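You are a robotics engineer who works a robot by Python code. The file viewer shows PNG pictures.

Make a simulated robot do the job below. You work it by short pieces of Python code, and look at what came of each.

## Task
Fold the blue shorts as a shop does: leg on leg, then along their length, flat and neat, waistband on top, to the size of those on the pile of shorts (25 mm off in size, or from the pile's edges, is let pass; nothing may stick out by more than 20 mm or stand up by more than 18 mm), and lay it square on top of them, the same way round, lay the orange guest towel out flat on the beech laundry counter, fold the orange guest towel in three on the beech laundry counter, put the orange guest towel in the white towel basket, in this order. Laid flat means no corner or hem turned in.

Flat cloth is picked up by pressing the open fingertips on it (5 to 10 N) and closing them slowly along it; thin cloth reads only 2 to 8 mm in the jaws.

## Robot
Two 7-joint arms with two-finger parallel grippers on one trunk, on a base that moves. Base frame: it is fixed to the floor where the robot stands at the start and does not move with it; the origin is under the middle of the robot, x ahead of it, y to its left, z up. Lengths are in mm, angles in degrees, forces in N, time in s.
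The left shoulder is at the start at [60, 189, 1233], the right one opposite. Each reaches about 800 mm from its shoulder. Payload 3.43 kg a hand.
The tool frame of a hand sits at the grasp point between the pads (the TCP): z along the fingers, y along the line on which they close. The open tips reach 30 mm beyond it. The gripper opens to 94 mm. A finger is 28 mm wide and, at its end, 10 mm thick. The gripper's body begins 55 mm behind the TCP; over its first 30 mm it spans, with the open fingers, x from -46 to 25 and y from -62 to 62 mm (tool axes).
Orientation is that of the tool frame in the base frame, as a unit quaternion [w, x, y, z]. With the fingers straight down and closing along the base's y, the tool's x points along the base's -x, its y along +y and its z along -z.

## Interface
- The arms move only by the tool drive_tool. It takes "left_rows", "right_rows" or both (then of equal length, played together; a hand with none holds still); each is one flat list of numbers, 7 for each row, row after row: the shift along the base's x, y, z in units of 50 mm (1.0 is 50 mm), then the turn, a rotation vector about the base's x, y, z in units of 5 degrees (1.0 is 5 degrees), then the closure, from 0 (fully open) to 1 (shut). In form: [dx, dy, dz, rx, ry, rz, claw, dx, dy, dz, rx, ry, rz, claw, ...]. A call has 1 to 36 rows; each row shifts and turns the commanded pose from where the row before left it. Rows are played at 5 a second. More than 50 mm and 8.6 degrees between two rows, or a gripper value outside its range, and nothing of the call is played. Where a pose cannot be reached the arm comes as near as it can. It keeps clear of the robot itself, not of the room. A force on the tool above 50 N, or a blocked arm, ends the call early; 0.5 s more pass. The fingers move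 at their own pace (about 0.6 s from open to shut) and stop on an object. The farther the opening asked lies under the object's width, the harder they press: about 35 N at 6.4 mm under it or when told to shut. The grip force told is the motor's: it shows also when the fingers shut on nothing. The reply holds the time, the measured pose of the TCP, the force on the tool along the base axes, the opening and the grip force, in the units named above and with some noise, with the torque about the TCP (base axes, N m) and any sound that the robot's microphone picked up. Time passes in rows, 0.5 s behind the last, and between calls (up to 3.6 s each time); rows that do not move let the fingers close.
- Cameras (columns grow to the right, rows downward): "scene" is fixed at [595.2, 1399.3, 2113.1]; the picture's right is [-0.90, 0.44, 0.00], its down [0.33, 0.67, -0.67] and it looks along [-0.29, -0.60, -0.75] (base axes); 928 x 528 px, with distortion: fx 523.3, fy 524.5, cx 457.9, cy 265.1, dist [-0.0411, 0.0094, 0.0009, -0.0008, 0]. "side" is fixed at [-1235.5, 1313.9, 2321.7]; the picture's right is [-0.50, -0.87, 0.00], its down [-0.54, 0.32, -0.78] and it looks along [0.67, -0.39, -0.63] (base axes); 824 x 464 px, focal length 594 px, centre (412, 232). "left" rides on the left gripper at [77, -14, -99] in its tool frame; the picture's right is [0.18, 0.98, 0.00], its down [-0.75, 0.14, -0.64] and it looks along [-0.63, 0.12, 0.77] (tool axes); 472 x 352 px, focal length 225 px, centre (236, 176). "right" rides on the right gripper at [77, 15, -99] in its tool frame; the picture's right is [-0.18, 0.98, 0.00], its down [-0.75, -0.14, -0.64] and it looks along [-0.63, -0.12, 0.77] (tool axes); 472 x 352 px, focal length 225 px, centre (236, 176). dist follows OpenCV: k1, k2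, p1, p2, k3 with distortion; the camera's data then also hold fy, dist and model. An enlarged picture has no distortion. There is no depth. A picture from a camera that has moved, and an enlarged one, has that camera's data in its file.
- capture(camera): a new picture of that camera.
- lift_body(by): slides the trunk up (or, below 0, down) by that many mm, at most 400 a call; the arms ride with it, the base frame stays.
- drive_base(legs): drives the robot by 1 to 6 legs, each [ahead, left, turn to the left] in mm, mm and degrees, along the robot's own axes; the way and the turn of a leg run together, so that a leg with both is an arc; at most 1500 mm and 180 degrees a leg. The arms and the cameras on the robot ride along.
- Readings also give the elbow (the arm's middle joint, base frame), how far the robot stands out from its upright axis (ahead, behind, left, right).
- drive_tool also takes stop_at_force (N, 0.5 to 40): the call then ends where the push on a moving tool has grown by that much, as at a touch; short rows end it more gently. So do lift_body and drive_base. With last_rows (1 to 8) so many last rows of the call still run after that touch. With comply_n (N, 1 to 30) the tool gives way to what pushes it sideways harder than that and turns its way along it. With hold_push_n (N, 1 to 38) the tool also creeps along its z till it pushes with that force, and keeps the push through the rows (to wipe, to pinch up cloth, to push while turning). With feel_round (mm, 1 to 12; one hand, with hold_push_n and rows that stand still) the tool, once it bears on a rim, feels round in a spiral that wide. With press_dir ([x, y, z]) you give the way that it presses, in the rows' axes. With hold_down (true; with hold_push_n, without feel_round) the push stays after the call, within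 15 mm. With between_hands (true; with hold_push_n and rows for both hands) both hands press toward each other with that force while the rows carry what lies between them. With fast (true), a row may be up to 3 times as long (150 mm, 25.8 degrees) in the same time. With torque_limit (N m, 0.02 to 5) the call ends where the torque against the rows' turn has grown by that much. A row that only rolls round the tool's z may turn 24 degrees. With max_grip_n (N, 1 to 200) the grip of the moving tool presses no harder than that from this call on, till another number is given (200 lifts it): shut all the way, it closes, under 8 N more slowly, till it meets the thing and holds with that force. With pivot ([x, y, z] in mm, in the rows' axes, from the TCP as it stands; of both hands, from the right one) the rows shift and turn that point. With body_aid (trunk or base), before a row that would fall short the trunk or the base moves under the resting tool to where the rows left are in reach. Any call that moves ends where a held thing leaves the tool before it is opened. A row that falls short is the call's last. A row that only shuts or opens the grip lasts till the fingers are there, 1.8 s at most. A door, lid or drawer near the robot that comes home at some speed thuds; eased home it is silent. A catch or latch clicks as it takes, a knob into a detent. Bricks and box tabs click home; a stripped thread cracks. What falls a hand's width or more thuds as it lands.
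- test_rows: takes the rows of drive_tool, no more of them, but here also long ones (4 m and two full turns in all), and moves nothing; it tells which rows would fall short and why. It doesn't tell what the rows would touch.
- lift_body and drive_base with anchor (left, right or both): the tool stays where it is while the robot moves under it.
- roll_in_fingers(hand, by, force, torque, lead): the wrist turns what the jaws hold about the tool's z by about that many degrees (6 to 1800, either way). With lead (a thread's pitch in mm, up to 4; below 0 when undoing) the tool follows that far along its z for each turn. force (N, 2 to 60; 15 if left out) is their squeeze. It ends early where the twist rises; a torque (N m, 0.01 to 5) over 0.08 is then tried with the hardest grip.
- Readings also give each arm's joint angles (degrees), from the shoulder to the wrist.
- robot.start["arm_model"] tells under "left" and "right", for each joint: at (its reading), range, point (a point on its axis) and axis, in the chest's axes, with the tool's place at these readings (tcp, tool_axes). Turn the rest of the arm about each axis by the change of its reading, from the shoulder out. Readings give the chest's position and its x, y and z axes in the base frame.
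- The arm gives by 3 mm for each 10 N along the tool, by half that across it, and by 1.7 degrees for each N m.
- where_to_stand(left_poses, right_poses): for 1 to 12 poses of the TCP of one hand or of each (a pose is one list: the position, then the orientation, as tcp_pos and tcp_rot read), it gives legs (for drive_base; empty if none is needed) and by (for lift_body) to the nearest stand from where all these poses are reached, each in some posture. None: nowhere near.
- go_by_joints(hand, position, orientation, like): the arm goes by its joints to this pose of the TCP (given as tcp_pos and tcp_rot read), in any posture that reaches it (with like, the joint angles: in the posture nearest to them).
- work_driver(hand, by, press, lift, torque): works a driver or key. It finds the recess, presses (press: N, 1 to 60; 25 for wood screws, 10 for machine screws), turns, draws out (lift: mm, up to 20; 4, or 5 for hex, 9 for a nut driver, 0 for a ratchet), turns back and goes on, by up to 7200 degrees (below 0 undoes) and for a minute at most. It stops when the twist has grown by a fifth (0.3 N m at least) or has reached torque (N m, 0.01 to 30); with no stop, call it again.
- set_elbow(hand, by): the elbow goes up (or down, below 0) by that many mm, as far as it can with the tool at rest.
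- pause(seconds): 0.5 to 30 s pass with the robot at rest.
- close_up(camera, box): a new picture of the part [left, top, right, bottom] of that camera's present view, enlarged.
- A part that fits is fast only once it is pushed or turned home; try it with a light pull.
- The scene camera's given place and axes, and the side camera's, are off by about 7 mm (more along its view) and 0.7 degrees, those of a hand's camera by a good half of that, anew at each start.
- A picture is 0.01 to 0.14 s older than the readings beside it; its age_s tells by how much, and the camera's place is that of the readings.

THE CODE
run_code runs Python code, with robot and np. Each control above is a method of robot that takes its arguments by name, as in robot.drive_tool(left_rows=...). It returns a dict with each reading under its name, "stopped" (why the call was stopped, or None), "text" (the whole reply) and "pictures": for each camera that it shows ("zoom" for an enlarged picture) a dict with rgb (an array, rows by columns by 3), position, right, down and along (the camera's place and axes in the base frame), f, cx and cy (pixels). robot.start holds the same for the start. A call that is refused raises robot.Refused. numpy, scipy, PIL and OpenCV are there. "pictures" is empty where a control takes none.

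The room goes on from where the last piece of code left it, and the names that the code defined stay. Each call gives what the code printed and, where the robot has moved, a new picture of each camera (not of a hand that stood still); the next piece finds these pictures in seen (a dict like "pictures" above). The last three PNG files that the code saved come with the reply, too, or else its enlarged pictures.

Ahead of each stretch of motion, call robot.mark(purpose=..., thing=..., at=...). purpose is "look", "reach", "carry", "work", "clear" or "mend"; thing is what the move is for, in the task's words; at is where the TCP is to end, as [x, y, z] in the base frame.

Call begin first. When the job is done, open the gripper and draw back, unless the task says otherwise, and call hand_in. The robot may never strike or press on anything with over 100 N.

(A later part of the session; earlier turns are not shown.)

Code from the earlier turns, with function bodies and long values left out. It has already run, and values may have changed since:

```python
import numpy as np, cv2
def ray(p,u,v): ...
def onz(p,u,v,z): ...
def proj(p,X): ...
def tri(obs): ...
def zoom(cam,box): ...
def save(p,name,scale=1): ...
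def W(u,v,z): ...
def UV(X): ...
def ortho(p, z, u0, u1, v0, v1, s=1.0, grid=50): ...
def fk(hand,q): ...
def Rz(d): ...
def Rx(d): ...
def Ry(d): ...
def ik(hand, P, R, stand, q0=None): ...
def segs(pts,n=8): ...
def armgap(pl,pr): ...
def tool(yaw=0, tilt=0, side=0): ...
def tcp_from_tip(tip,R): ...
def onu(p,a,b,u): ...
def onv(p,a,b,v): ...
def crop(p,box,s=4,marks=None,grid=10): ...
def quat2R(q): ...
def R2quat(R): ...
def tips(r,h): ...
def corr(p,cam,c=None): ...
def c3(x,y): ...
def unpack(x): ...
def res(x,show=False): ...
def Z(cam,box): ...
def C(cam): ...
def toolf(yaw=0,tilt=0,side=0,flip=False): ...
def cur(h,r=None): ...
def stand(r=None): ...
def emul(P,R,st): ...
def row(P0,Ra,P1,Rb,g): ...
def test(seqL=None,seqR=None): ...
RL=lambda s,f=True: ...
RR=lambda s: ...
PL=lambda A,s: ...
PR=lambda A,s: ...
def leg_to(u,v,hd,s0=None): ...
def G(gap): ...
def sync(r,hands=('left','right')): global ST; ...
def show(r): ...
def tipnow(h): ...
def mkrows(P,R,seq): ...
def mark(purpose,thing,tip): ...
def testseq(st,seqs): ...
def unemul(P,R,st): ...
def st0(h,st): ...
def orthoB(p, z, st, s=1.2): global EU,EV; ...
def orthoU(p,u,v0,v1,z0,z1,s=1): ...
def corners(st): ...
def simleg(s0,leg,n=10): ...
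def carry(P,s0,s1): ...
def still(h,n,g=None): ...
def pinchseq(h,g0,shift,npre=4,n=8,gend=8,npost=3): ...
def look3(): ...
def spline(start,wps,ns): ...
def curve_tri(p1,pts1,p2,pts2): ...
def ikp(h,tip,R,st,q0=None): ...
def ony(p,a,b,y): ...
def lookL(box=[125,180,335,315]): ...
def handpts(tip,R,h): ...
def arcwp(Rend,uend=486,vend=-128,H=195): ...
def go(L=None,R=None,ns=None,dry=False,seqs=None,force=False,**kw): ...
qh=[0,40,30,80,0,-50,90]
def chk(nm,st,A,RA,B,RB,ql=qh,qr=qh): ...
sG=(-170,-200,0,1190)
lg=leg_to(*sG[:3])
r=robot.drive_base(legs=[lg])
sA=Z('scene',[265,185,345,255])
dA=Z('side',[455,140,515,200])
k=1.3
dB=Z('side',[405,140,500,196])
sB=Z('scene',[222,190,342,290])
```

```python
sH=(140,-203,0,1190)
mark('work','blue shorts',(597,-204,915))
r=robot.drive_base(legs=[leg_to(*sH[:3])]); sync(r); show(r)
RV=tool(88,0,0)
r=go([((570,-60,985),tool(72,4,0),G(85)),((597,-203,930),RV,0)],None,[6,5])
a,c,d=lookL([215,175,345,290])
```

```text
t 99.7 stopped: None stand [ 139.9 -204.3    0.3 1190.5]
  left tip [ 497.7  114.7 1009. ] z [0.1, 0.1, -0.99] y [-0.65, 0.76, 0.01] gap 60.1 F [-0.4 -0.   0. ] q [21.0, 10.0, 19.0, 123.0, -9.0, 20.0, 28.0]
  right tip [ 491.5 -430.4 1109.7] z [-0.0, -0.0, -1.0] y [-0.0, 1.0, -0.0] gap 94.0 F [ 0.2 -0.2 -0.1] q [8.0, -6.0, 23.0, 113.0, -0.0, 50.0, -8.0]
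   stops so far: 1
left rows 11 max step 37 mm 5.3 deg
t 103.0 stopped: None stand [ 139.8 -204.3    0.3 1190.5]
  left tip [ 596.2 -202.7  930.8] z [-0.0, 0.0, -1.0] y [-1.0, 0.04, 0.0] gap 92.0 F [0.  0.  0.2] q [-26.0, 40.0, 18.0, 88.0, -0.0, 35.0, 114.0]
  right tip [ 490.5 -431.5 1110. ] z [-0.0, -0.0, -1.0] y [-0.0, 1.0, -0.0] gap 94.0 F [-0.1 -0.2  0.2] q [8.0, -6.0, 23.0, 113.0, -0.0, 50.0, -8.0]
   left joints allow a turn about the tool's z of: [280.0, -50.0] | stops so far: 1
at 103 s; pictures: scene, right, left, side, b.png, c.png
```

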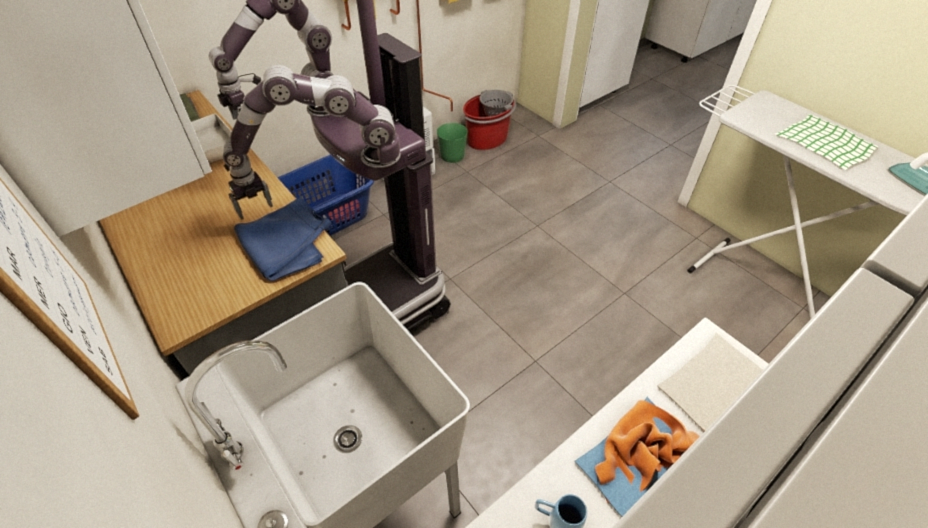

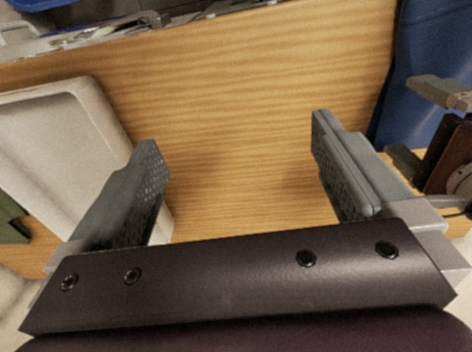

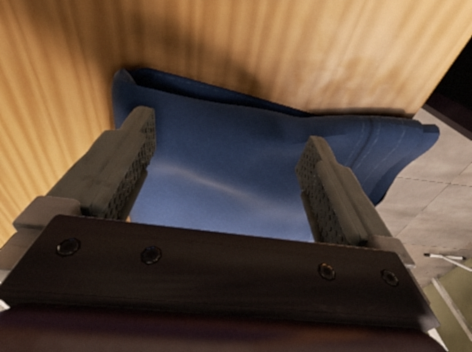

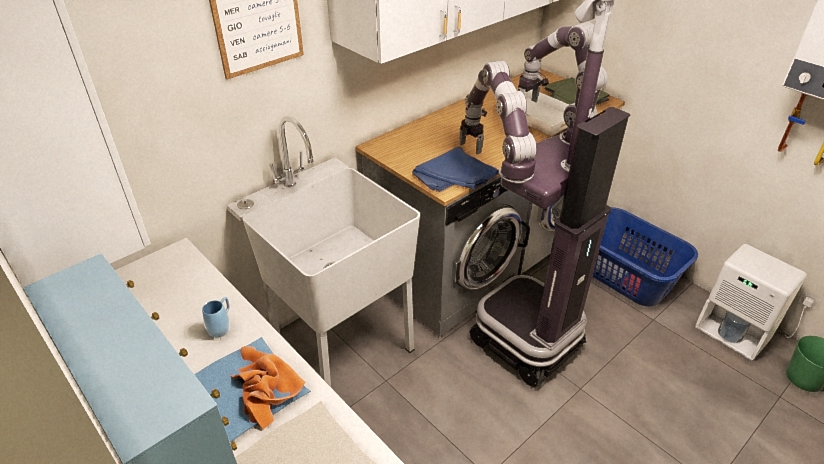

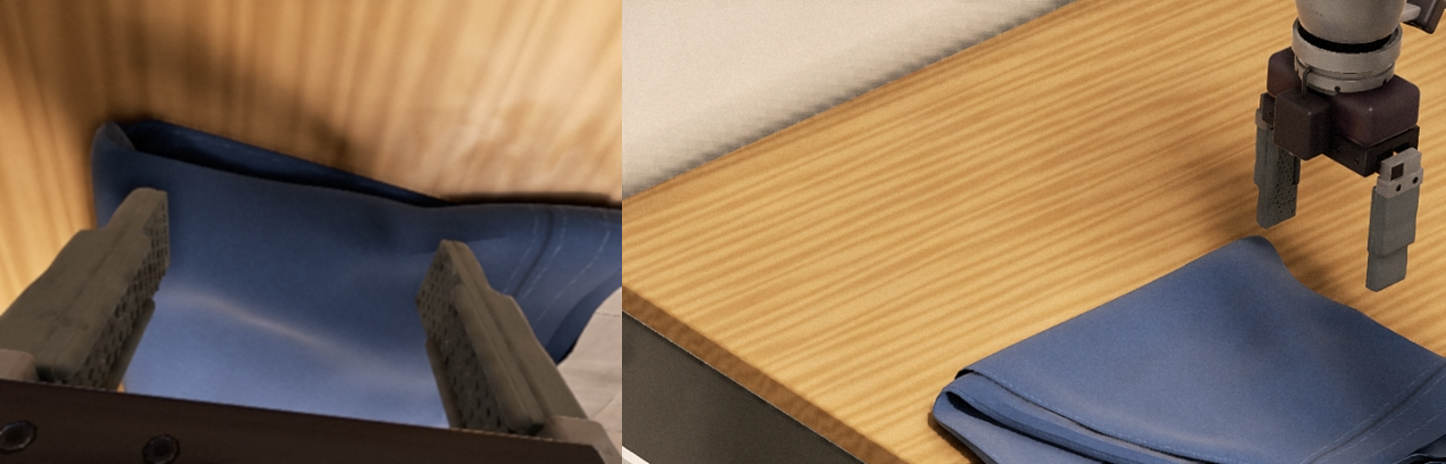

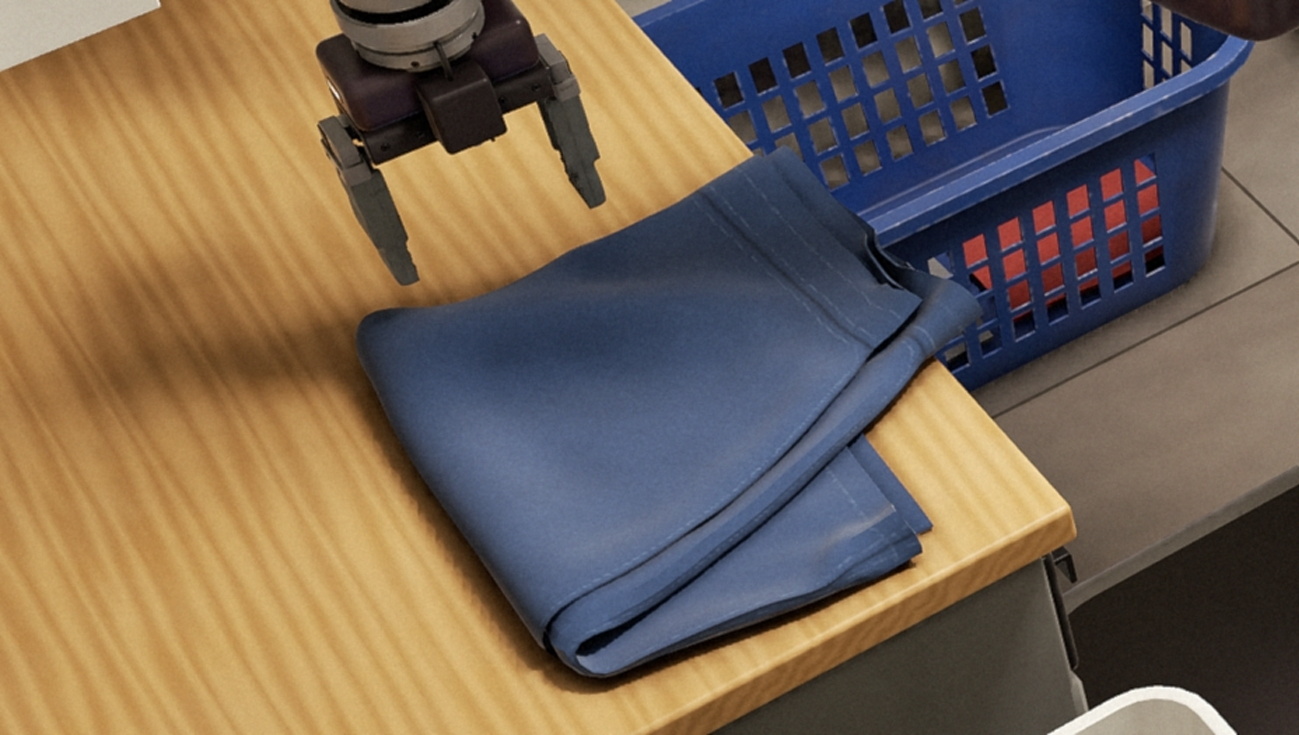

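```python
r=go([((613,-200,900),RV,0)],None,[2])
r=go([((614,-200,876),RV,0)],None,[3],stop_at_force=10)
a,c,d=lookL([215,175,345,290])
```

```text
left rows 2 max step 18 mm 0.1 deg
t 104.0 stopped: None stand [ 139.8 -204.3    0.3 1190.5]
  left tip [ 612.9 -201.1  900.3] z [-0.0, 0.0, -1.0] y [-1.0, 0.04, 0.0] gap 92.0 F [-0.6  0.3  0.5] q [-24.0, 46.0, 18.0, 82.0, -0.0, 34.0, 112.0]
  right tip [ 490.2 -431.6 1110.1] z [-0.0, -0.0, -1.0] y [-0.0, 1.0, -0.0] gap 94.0 F [ 0.1 -0.3  0.1] q [8.0, -6.0, 23.0, 113.0, -0.0, 50.0, -8.0]
   left joints allow a turn about the tool's z of: [280.0, -60.0] | stops so far: 1
left rows 3 max step 10 mm 0.1 deg
t 105.7 stopped: stopped in row 3 (left hand): the force on the tool changed by as much as was asked; the commanded pose now lies on the row's line, as far along as the tool got stand [ 139.8 -204.3    0.3 1190.5]
  left tip [ 615.  -200.   884.1] z [0.01, -0.0, -1.0] y [-1.0, 0.03, -0.01] gap 91.7 F [-1.4  0.   4.5] q [-24.0, 48.0, 18.0, 81.0, -0.0, 32.0, 113.0]
  right tip [ 490.6 -431.5 1109.9] z [-0.0, -0.0, -1.0] y [-0.0, 1.0, -0.0] gap 94.0 F [-0.  -0.2  0. ] q [8.0, -6.0, 23.0, 113.0, -0.0, 50.0, -8.0]
   left joints allow a turn about the tool's z of: [280.0, -60.0] | stops so far: 1 | stopped in row 3 (left hand): the force on the tool changed by as much as was asked; the commanded pose now lies on the row's line, as far along as the tool got
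at 106 s; pictures: scene, left, side, b.png, c.png
```

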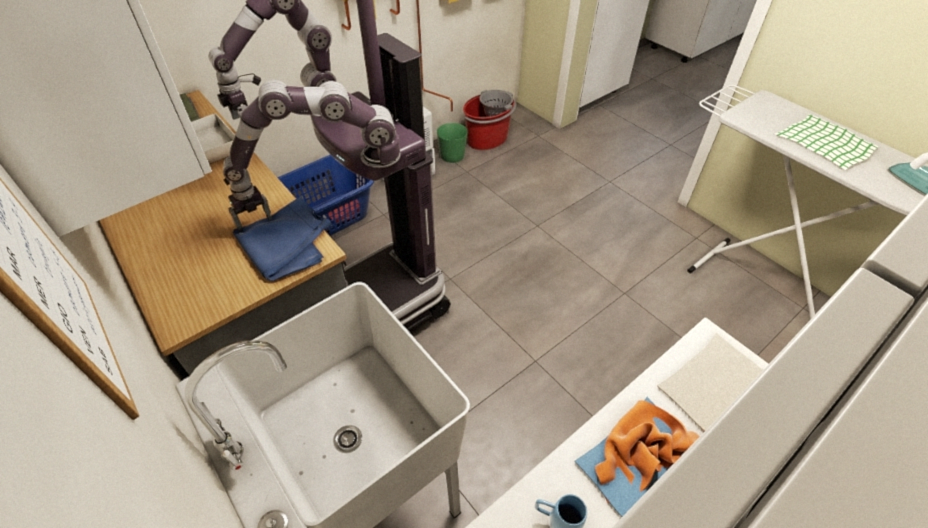

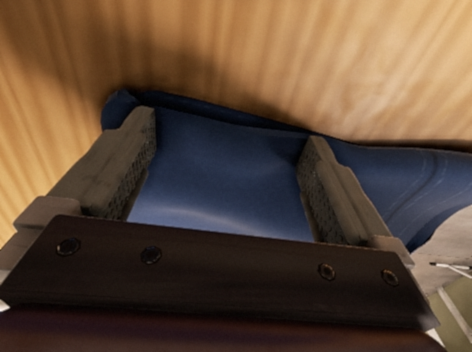

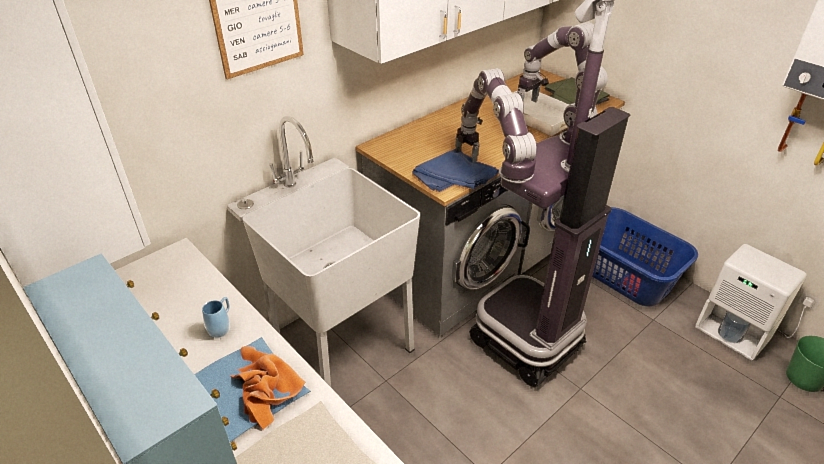

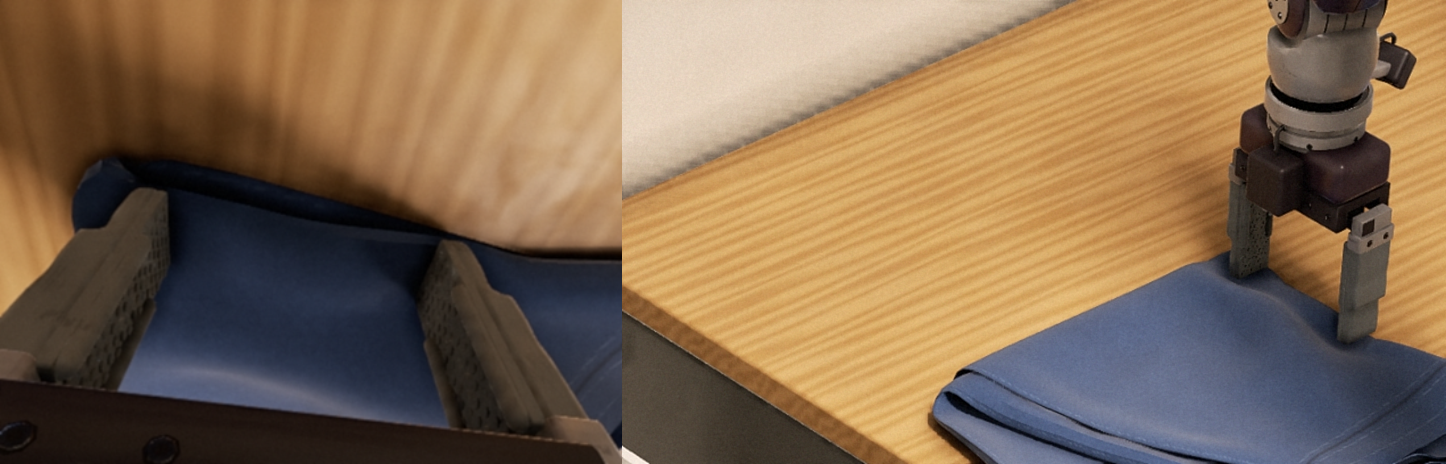

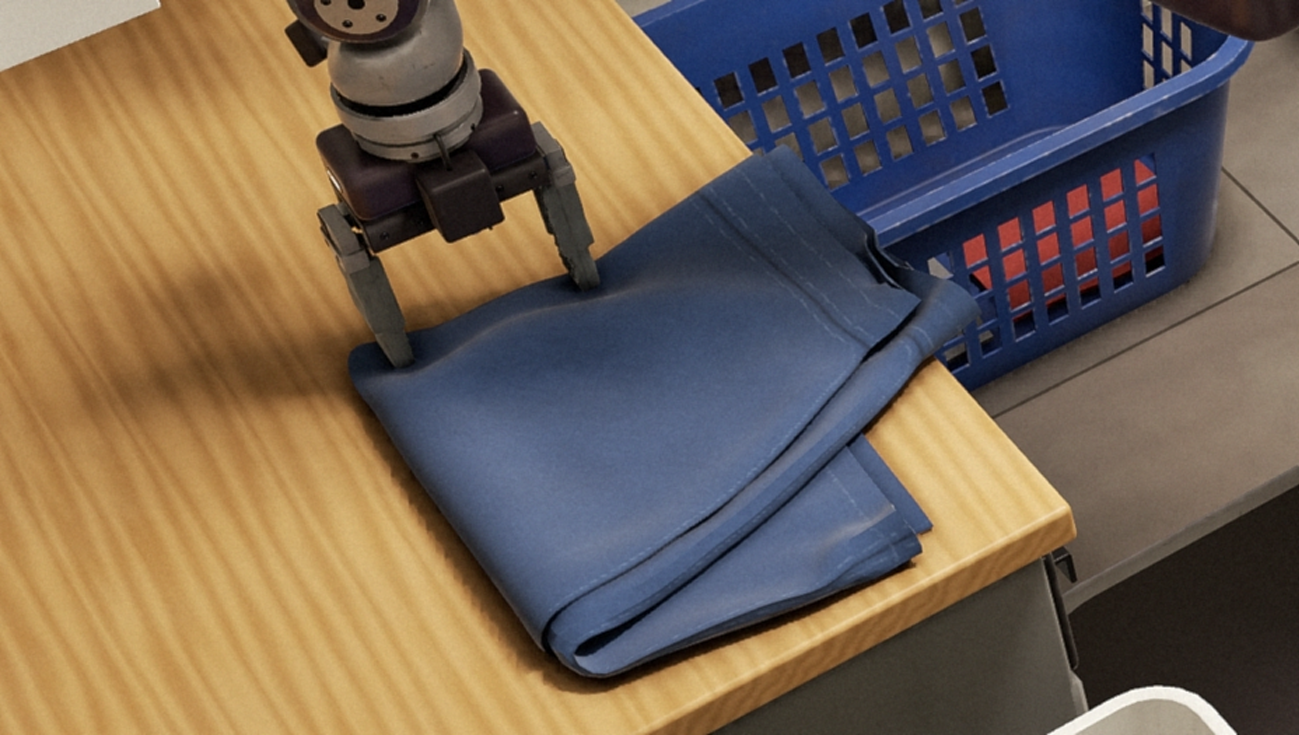

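```python
RV2=tool(88,0,-3)
print(RV2[:,1])
r=go([((590,-200,918),RV,G(80)),((505,-198,916),RV2,G(50)),((494,-198,896),RV2,G(50))],None,[2,3,2])
r=go([((494,-198,875),RV2,G(50))],None,[3],stop_at_force=10)
RPk=tool(92,12,8)
print(RPk[:,1],RPk[:,2])
mark('reach','blue shorts',(672,-75,912))
r=go([((510,-192,925),RV2,G(55)),((610,-115,960),tool(90,7,4),G(64)),((672,-75,945),RPk,G(64))],None,[2,4,4])
a,c,d=lookL([215,175,345,290])
save(ortho(c,890,390,740,-260,120,2.2,grid=20),'a.png')
```

```text
[-1.   0.  -0.1]
left rows 7 max step 36 mm 1.0 deg
t 107.5 stopped: None stand [ 139.8 -204.3    0.3 1190.5]
  left tip [ 492.3 -198.3  894.7] z [0.05, -0.0, -1.0] y [-1.0, 0.03, -0.05] gap 49.9 F [0.3 0.2 0.5] q [-33.0, 29.0, 30.0, 106.0, -6.0, 13.0, 127.0]
  right tip [ 490.8 -431.5 1109.9] z [-0.0, -0.0, -1.0] y [-0.0, 1.0, -0.0] gap 94.0 F [-0.  -0.2  0.2] q [8.0, -6.0, 23.0, 113.0, -0.0, 50.0, -8.0]
   left joints allow a turn about the tool's z of: [300.0, -40.0] | stops so far: 1
left rows 3 max step 8 mm 0.1 deg
t 108.9 stopped: stopped in row 3 (left hand): the force on the tool changed by as much as was asked; the commanded pose now lies on the row's line, as far along as the tool got stand [ 139.8 -204.3    0.3 1190.4]
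  left tip [ 493.5 -197.8  884.1] z [0.04, 0.0, -1.0] y [-1.0, 0.04, -0.04] gap 49.9 F [-0.5  0.3  3.7] q [-33.0, 31.0, 30.0, 105.0, -6.0, 12.0, 127.0]
  right tip [ 490.6 -431.6 1109.9] z [-0.0, -0.0, -1.0] y [-0.0, 1.0, -0.0] gap 94.0 F [ 0.1 -0.2  0. ] q [8.0, -6.0, 23.0, 113.0, -0.0, 50.0, -8.0]
   left joints allow a turn about the tool's z of: [300.0, -40.0] | stops so far: 1 | stopped in row 3 (left hand): the force on the tool changed by as much as was asked; the commanded pose now lies on the row's line, as far along as the tool got
[-1.  -0.   0.1] [-0.1  0.2 -1. ]
{'left': [39.1, 2.5]} left hand would fall short: row 10 (row 10: joint 6 at its end (1 is at the shoulder); short by 12.0 mm and 2.0 degrees; the last pose is in reach with the trunk moved by 50.0 mm; with body_aid the robot looks for a place from which the rows are in reach)
Traceback (most recent call last):
  File "code66", line 9, in <module>
    r=go([((510,-192,925),RV2,G(55)),((610,-115,960),tool(90,7,4),G(64)),((672,-75,945),RPk,G(64))],None,[2,4,4])
  File "code55", line 11, in go
    raise RuntimeError('not run')
RuntimeError: not run
at 109 s; pictures: scene, left, side
```

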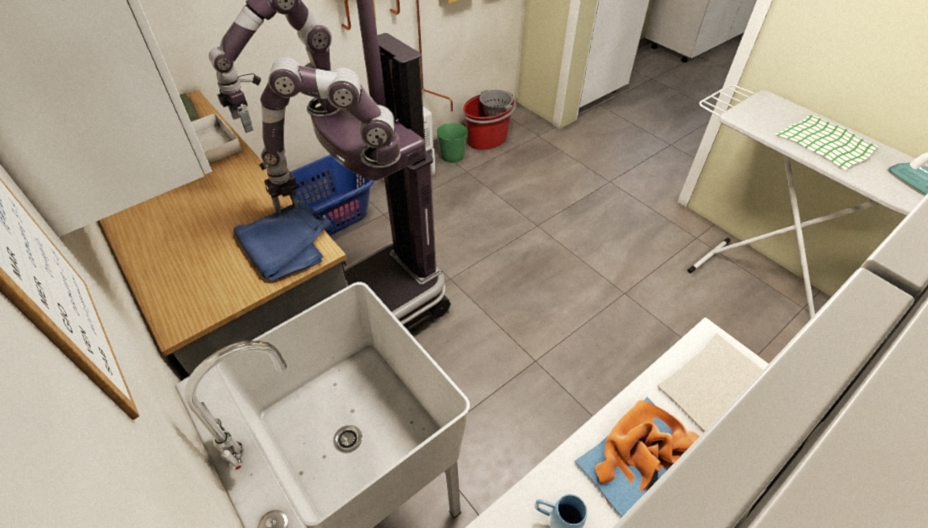

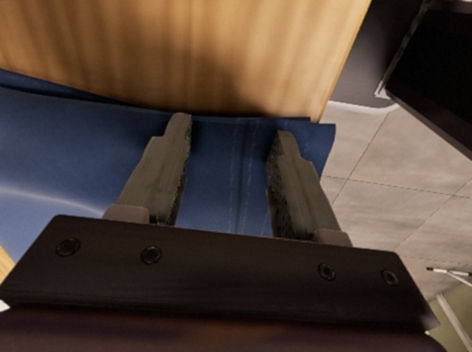

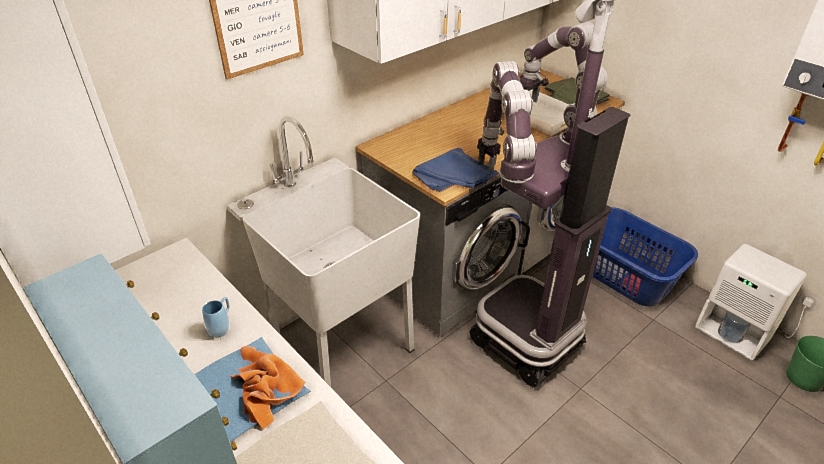

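```python
RPk=tool(92,10,6)
r=go([((510,-192,920),RV2,G(55)),((610,-115,940),tool(90,6,2),G(64)),((672,-78,928),RPk,G(64))],None,[2,4,4])
a,c,d=lookL([215,175,345,290])
save(ortho(c,890,390,740,-260,120,2.2,grid=20),'a.png')
OBST={'washers':(453,1100,-1240,95),'door1':(403,460,-300,-100),'door2':(403,460,-930,-730),'floorbasket':(-225,350,-1210,-812),'leg1':(465,500,245,280),'leg2':(465,500,730,765),'dehum':(-700,-380,-1240,-930),'wall':(-2000,2000,-1400,-1237)}
def clearance(st):
    cs_=corners(st)[[0,1,3,2]]; pts=np.vstack([np.linspace(cs_[i],cs_[(i+1)%4],30) for i in range(4)]); out={}
    for n,(u0,u1,v0,v1) in OBST.items():
        du=np.maximum(np.maximum(u0-pts[:,0],pts[:,0]-u1),0); dv=np.maximum(np.maximum(v0-pts[:,1],pts[:,1]-v1),0); out[n]=np.hypot(du,dv).min()
    n=min(out,key=out.get); return n,round(float(out[n]))
def plan(stands):
    s=stand(); legs=[]
    for t in stands:
        lg=leg_to(*t[:3],s0=s); legs.append(lg); print(np.round(lg),min((clearance(x) for x in simleg(s,lg,20)),key=lambda x:x[1]),'end',clearance(t)); s=t
    return legs
sP=(178,-568,-90,1190)
plan([(85,-330,-42),sP])
for zt in (1190,1260):
    st=sP[:3]+(zt,); q=[20,20,20,80,0,30,70]
    for tip,s in [((600,-880,1200),-30),((655,-900,1165),-28),((655,-975,1060),-25),((655,-1075,975),-24),((655,-1168,922),-22)]:
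        e,q,p=ikp('left',tip,tool(-3,10,s),st,q); print(zt,tip,'err %.0f'%e,q.round(),p[5].round())
```

```text
left rows 10 max step 38 mm 2.0 deg
t 111.5 stopped: None stand [ 139.8 -204.3    0.3 1190.5]
  left tip [672.1 -77.5 927.7] z [-0.1, 0.17, -0.98] y [-0.99, -0.03, 0.1] gap 64.0 F [-0.2  0.2  0.5] q [-12.0, 54.0, 11.0, 69.0, -10.0, 54.0, 110.0]
  right tip [ 490.4 -431.3 1110.1] z [-0.0, -0.0, -1.0] y [-0.0, 1.0, -0.0] gap 94.0 F [ 0.  -0.3  0.2] q [8.0, -7.0, 23.0, 113.0, -0.0, 50.0, -8.0]
   left joints allow a turn about the tool's z of: [280.0, -60.0] | stops so far: 1
[  -7. -140.  -42.] ('door1', 0) end ('door1', 32)
[263. -12. -48.] ('door2', 4) end ('door2', 22)
1190 (600, -880, 1200) err 0 [ 56. -16.  15. 121.  31.  40.  14.] [ 565. -762. 1400.]
1190 (655, -900, 1165) err 0 [ 57. -12.  31. 103.  31.  38.  11.] [ 620. -789. 1369.]
1190 (655, -975, 1060) err 0 [ 45.   8.  30. 100.  35.  20.  13.] [ 619. -875. 1270.]
1190 (655, -1075, 975) err 0 [36. 33. 25. 84. 27. 14. 29.] [ 619. -979. 1186.]
1190 (655, -1168, 922) err 0 [29. 56. 18. 59.  7. 24. 54.] [  619. -1079.  1137.]
1260 (600, -880, 1200) err 0 [ 56. -16.  27. 123.  44.  28.  -2.] [ 565. -762. 1400.]
1260 (655, -900, 1165) err 0 [ 57.  -5.  33. 109.  45.  27.  -5.] [ 620. -789. 1369.]
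1260 (655, -975, 1060) err 0 [ 45.  18.  31. 102.  68.  12. -22.] [ 619. -875. 1270.]
1260 (655, -1075, 975) err 0 [36. 43. 25. 83. 55.  8.  0.] [ 619. -979. 1186.]
1260 (655, -1168, 922) err 0 [29. 66. 16. 54.  8. 19. 53.] [  619. -1079.  1137.]
at 111 s; pictures: scene, left, side, b.png, c.png, a.png
```

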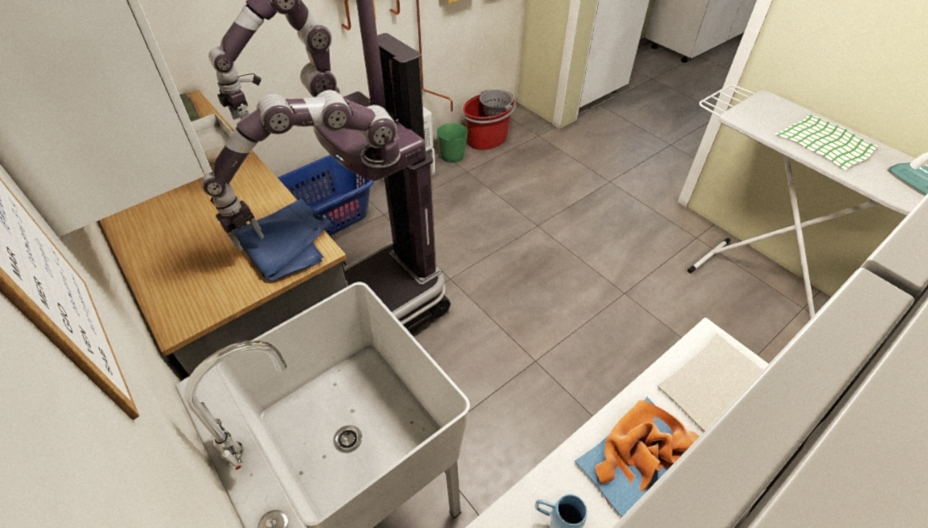

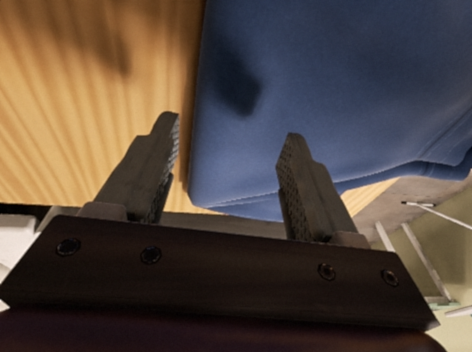

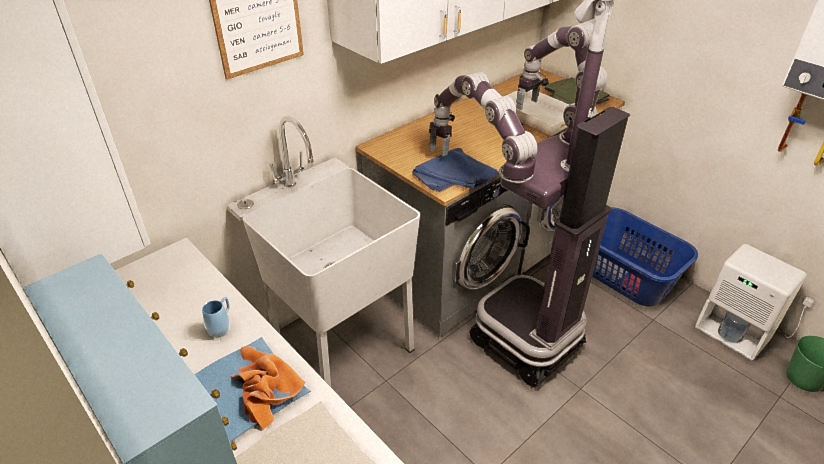

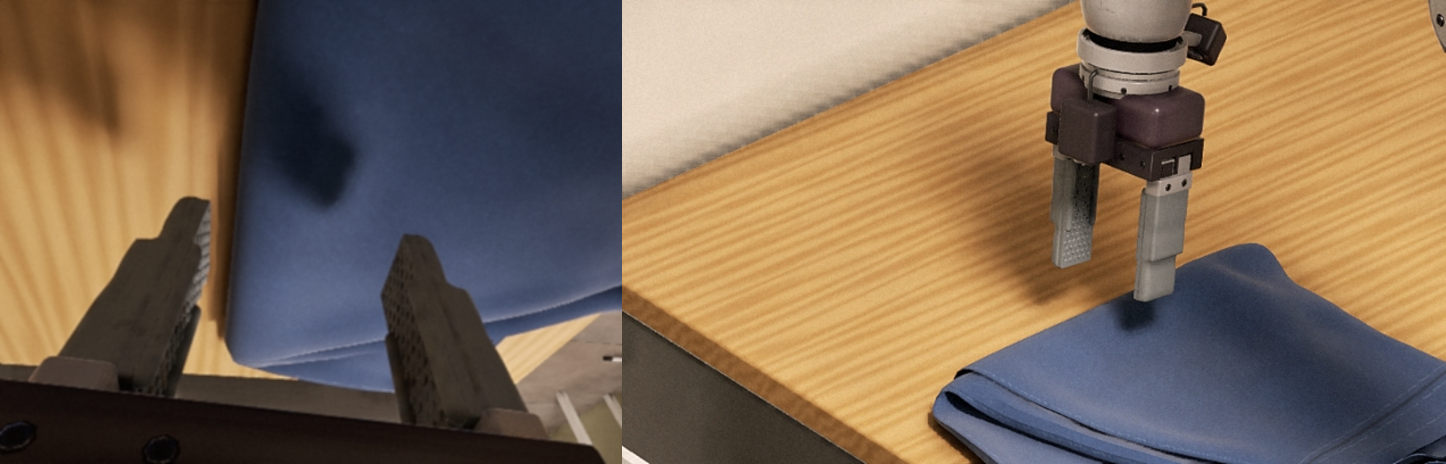

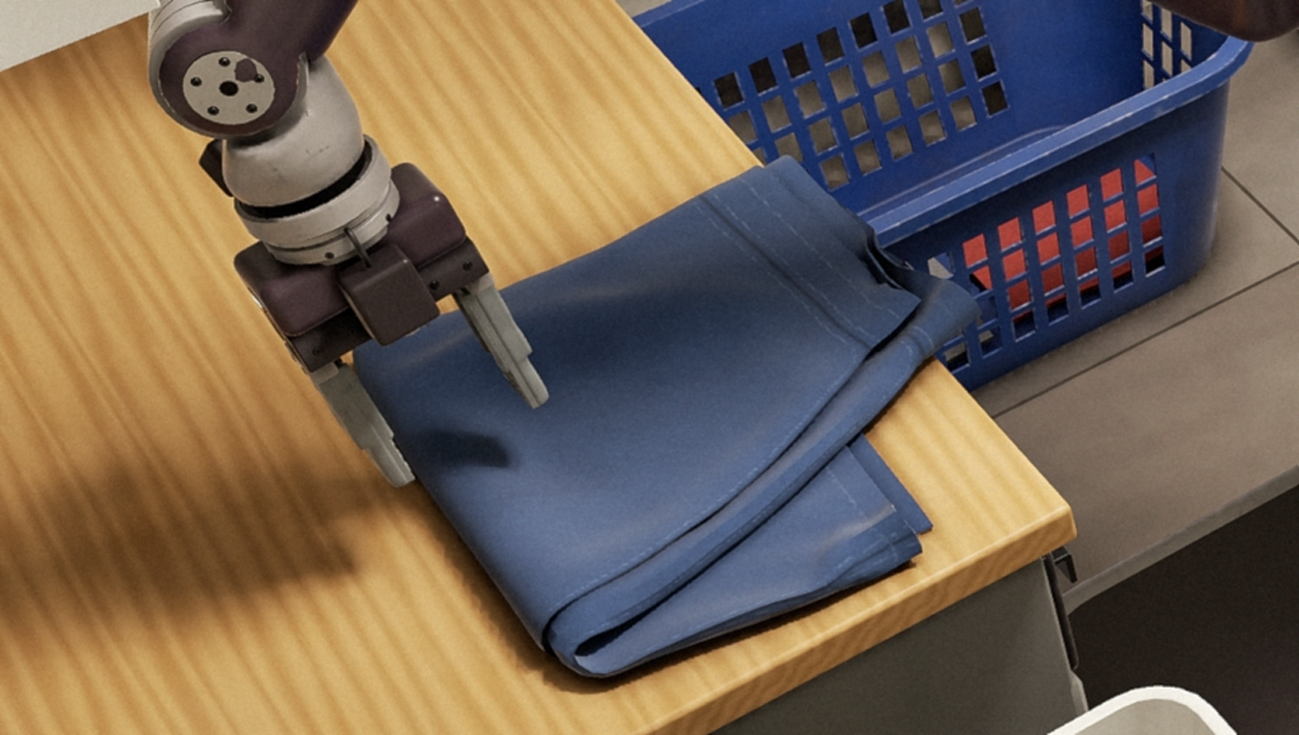

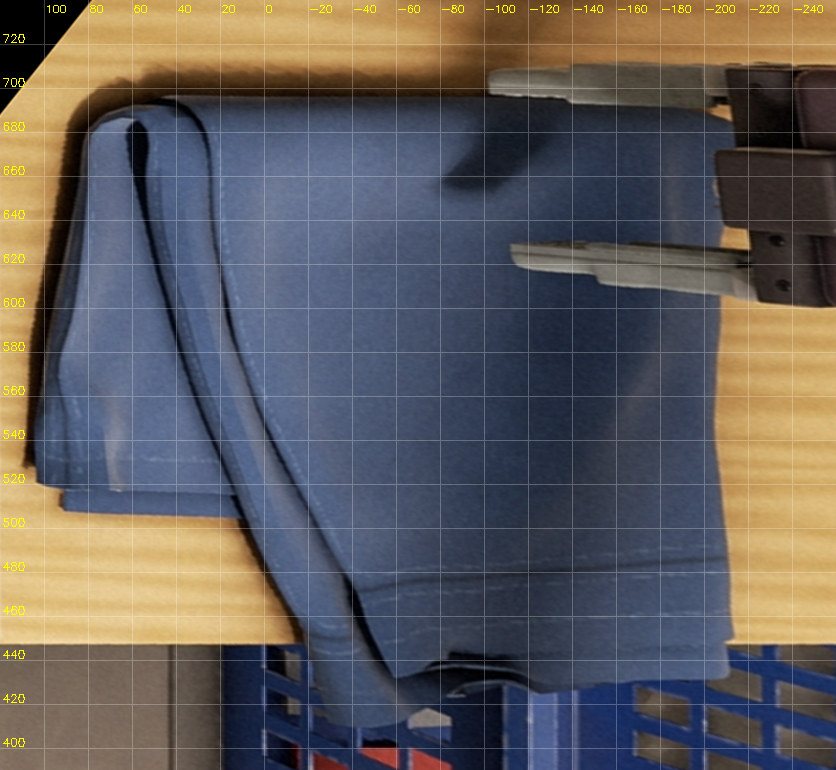

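```python
r=go([((679,-76,888),RPk,G(64))],None,[3],stop_at_force=6)
yv=RPk[:,1].copy(); yv[2]=0; yv/=np.linalg.norm(yv)
r=go(seqs={'left':pinchseq('left',64,yv*22,npre=5,n=8,gend=18,npost=4)},hold_push_n=6,press_dir=[0,0,-1])
print(r['left_finger_force'])
a,c,d=lookL([215,175,345,290])
```

```text
left rows 3 max step 17 mm 0.2 deg
t 113.5 stopped: None stand [ 139.8 -204.3    0.3 1190.5]
  left tip [679.  -76.8 887. ] z [-0.11, 0.17, -0.98] y [-0.99, -0.04, 0.1] gap 64.0 F [-0.3 -0.   0.7] q [-12.0, 60.0, 11.0, 65.0, -10.0, 52.0, 110.0]
  right tip [ 490.8 -431.3 1110. ] z [-0.0, -0.0, -1.0] y [-0.0, 1.0, -0.0] gap 94.0 F [ 0.1 -0.3  0.2] q [8.0, -6.0, 23.0, 113.0, -0.0, 50.0, -8.0]
   left joints allow a turn about the tool's z of: [280.0, -60.0] | stops so far: 1
left rows 17 max step 3 mm 0.0 deg
t 117.4 stopped: None stand [ 139.8 -204.3    0.3 1190.5]
  left tip [657.  -77.3 887.2] z [-0.11, 0.17, -0.98] y [-0.99, -0.04, 0.1] gap 7.4 F [ 0.4 -0.7  6.3] q [-12.0, 56.0, 14.0, 70.0, -11.0, 49.0, 112.0]
  right tip [ 490.5 -431.5 1109.9] z [-0.0, -0.0, -1.0] y [-0.0, 1.0, -0.0] gap 94.0 F [ 0.2 -0.1  0. ] q [8.0, -6.0, 23.0, 113.0, -0.0, 50.0, -8.0]
   left joints allow a turn about the tool's z of: [280.0, -60.0] | stops so far: 1
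31.4
at 117 s; pictures: scene, left, side, b.png, c.png
```

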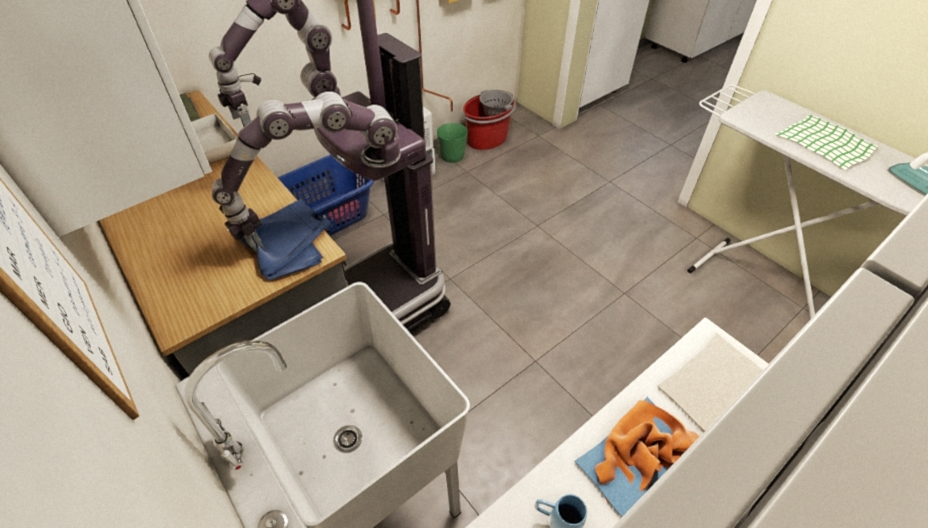

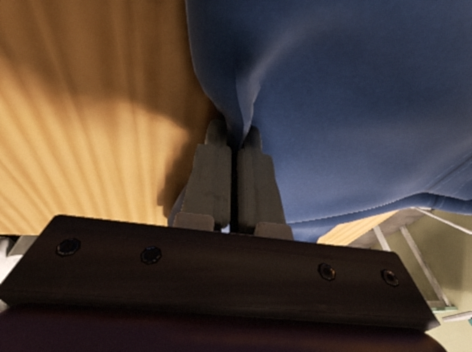

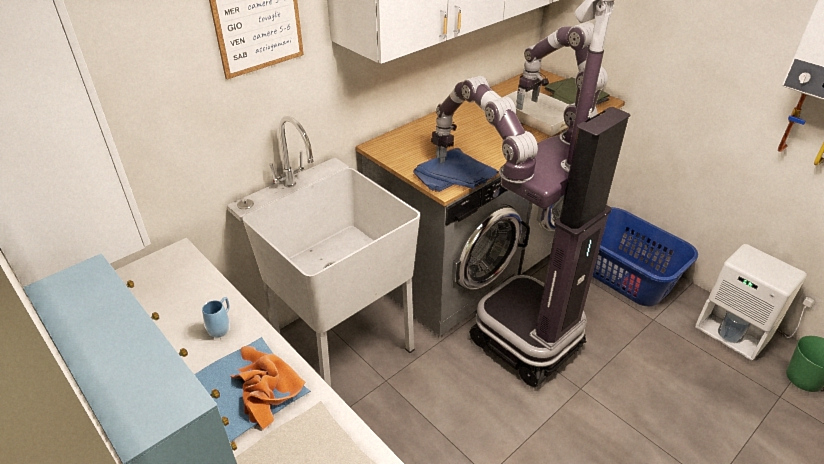

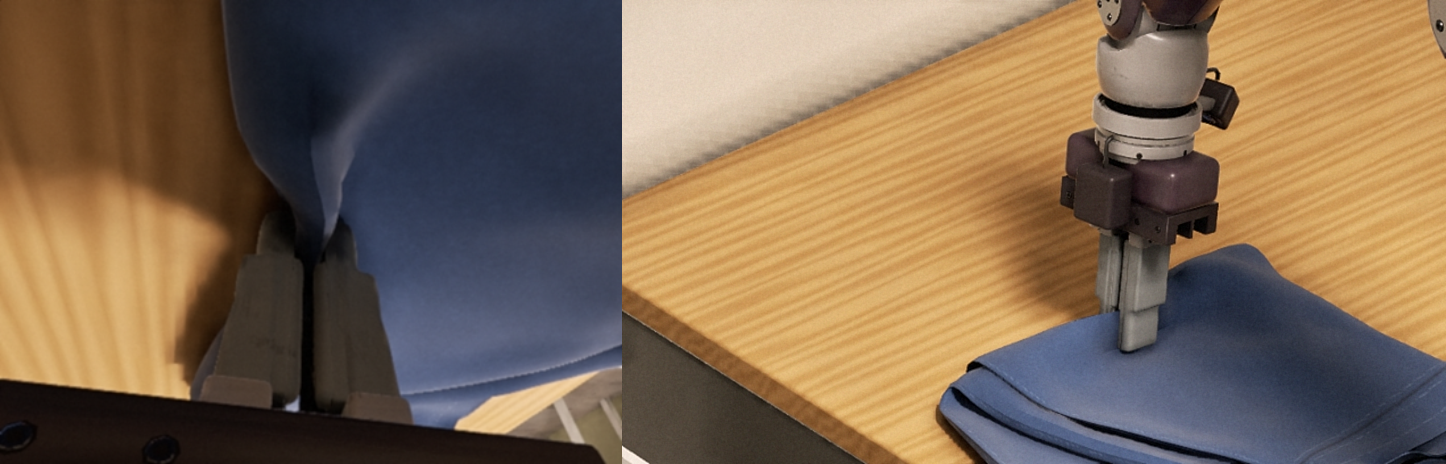

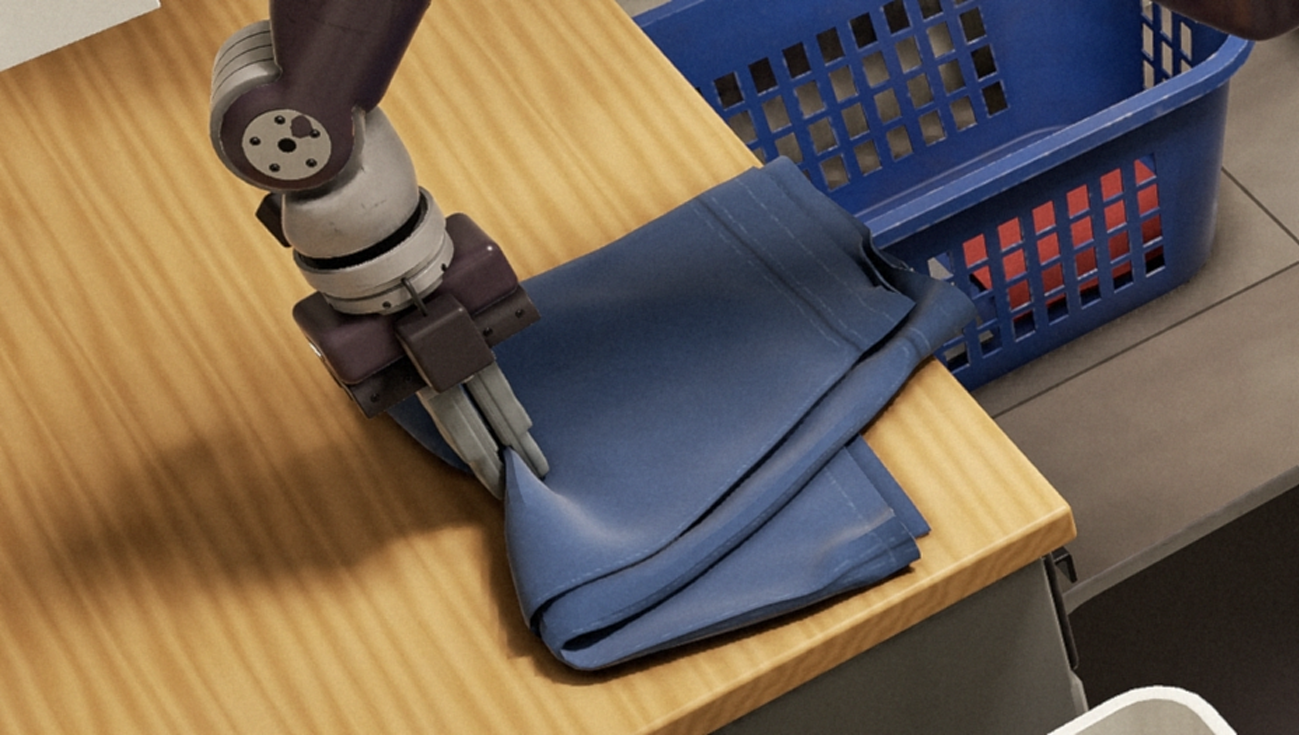

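```python
mark('carry','blue shorts',(655,-1168,950))
r=go([((635,-77,950),tool(92,10,2),1),((565,-76,1060),tool(92,10,-12),1),((500,-70,1175),tool(92,10,-25),1)],None,[3,4,5])
a,c,d=lookL([215,135,365,290])
d2=Z('side',[410,95,530,200]); save(d2,'a.png',1.4)
```

```text
left rows 12 max step 36 mm 3.5 deg
t 120.3 stopped: None stand [ 139.8 -204.3    0.3 1194.3]
  left tip [ 499.6  -69.8 1172.8] z [0.4, 0.19, -0.9] y [-0.91, -0.03, -0.42] gap 7.4 F [-0.1  0.2 -2.4] q [-26.0, -16.0, 12.0, 127.0, -31.0, 42.0, 141.0]
  right tip [ 490.4 -431.1 1110.2] z [-0.0, -0.0, -1.0] y [-0.0, 1.0, -0.0] gap 94.0 F [ 0.1 -0.   0.1] q [8.0, -10.0, 30.0, 109.0, -0.0, 51.0, -8.0]
   left joints allow a turn about the tool's z of: [310.0, -30.0] | stops so far: 1
at 122 s; pictures: scene, left, side, b.png, c.png, a.png
```

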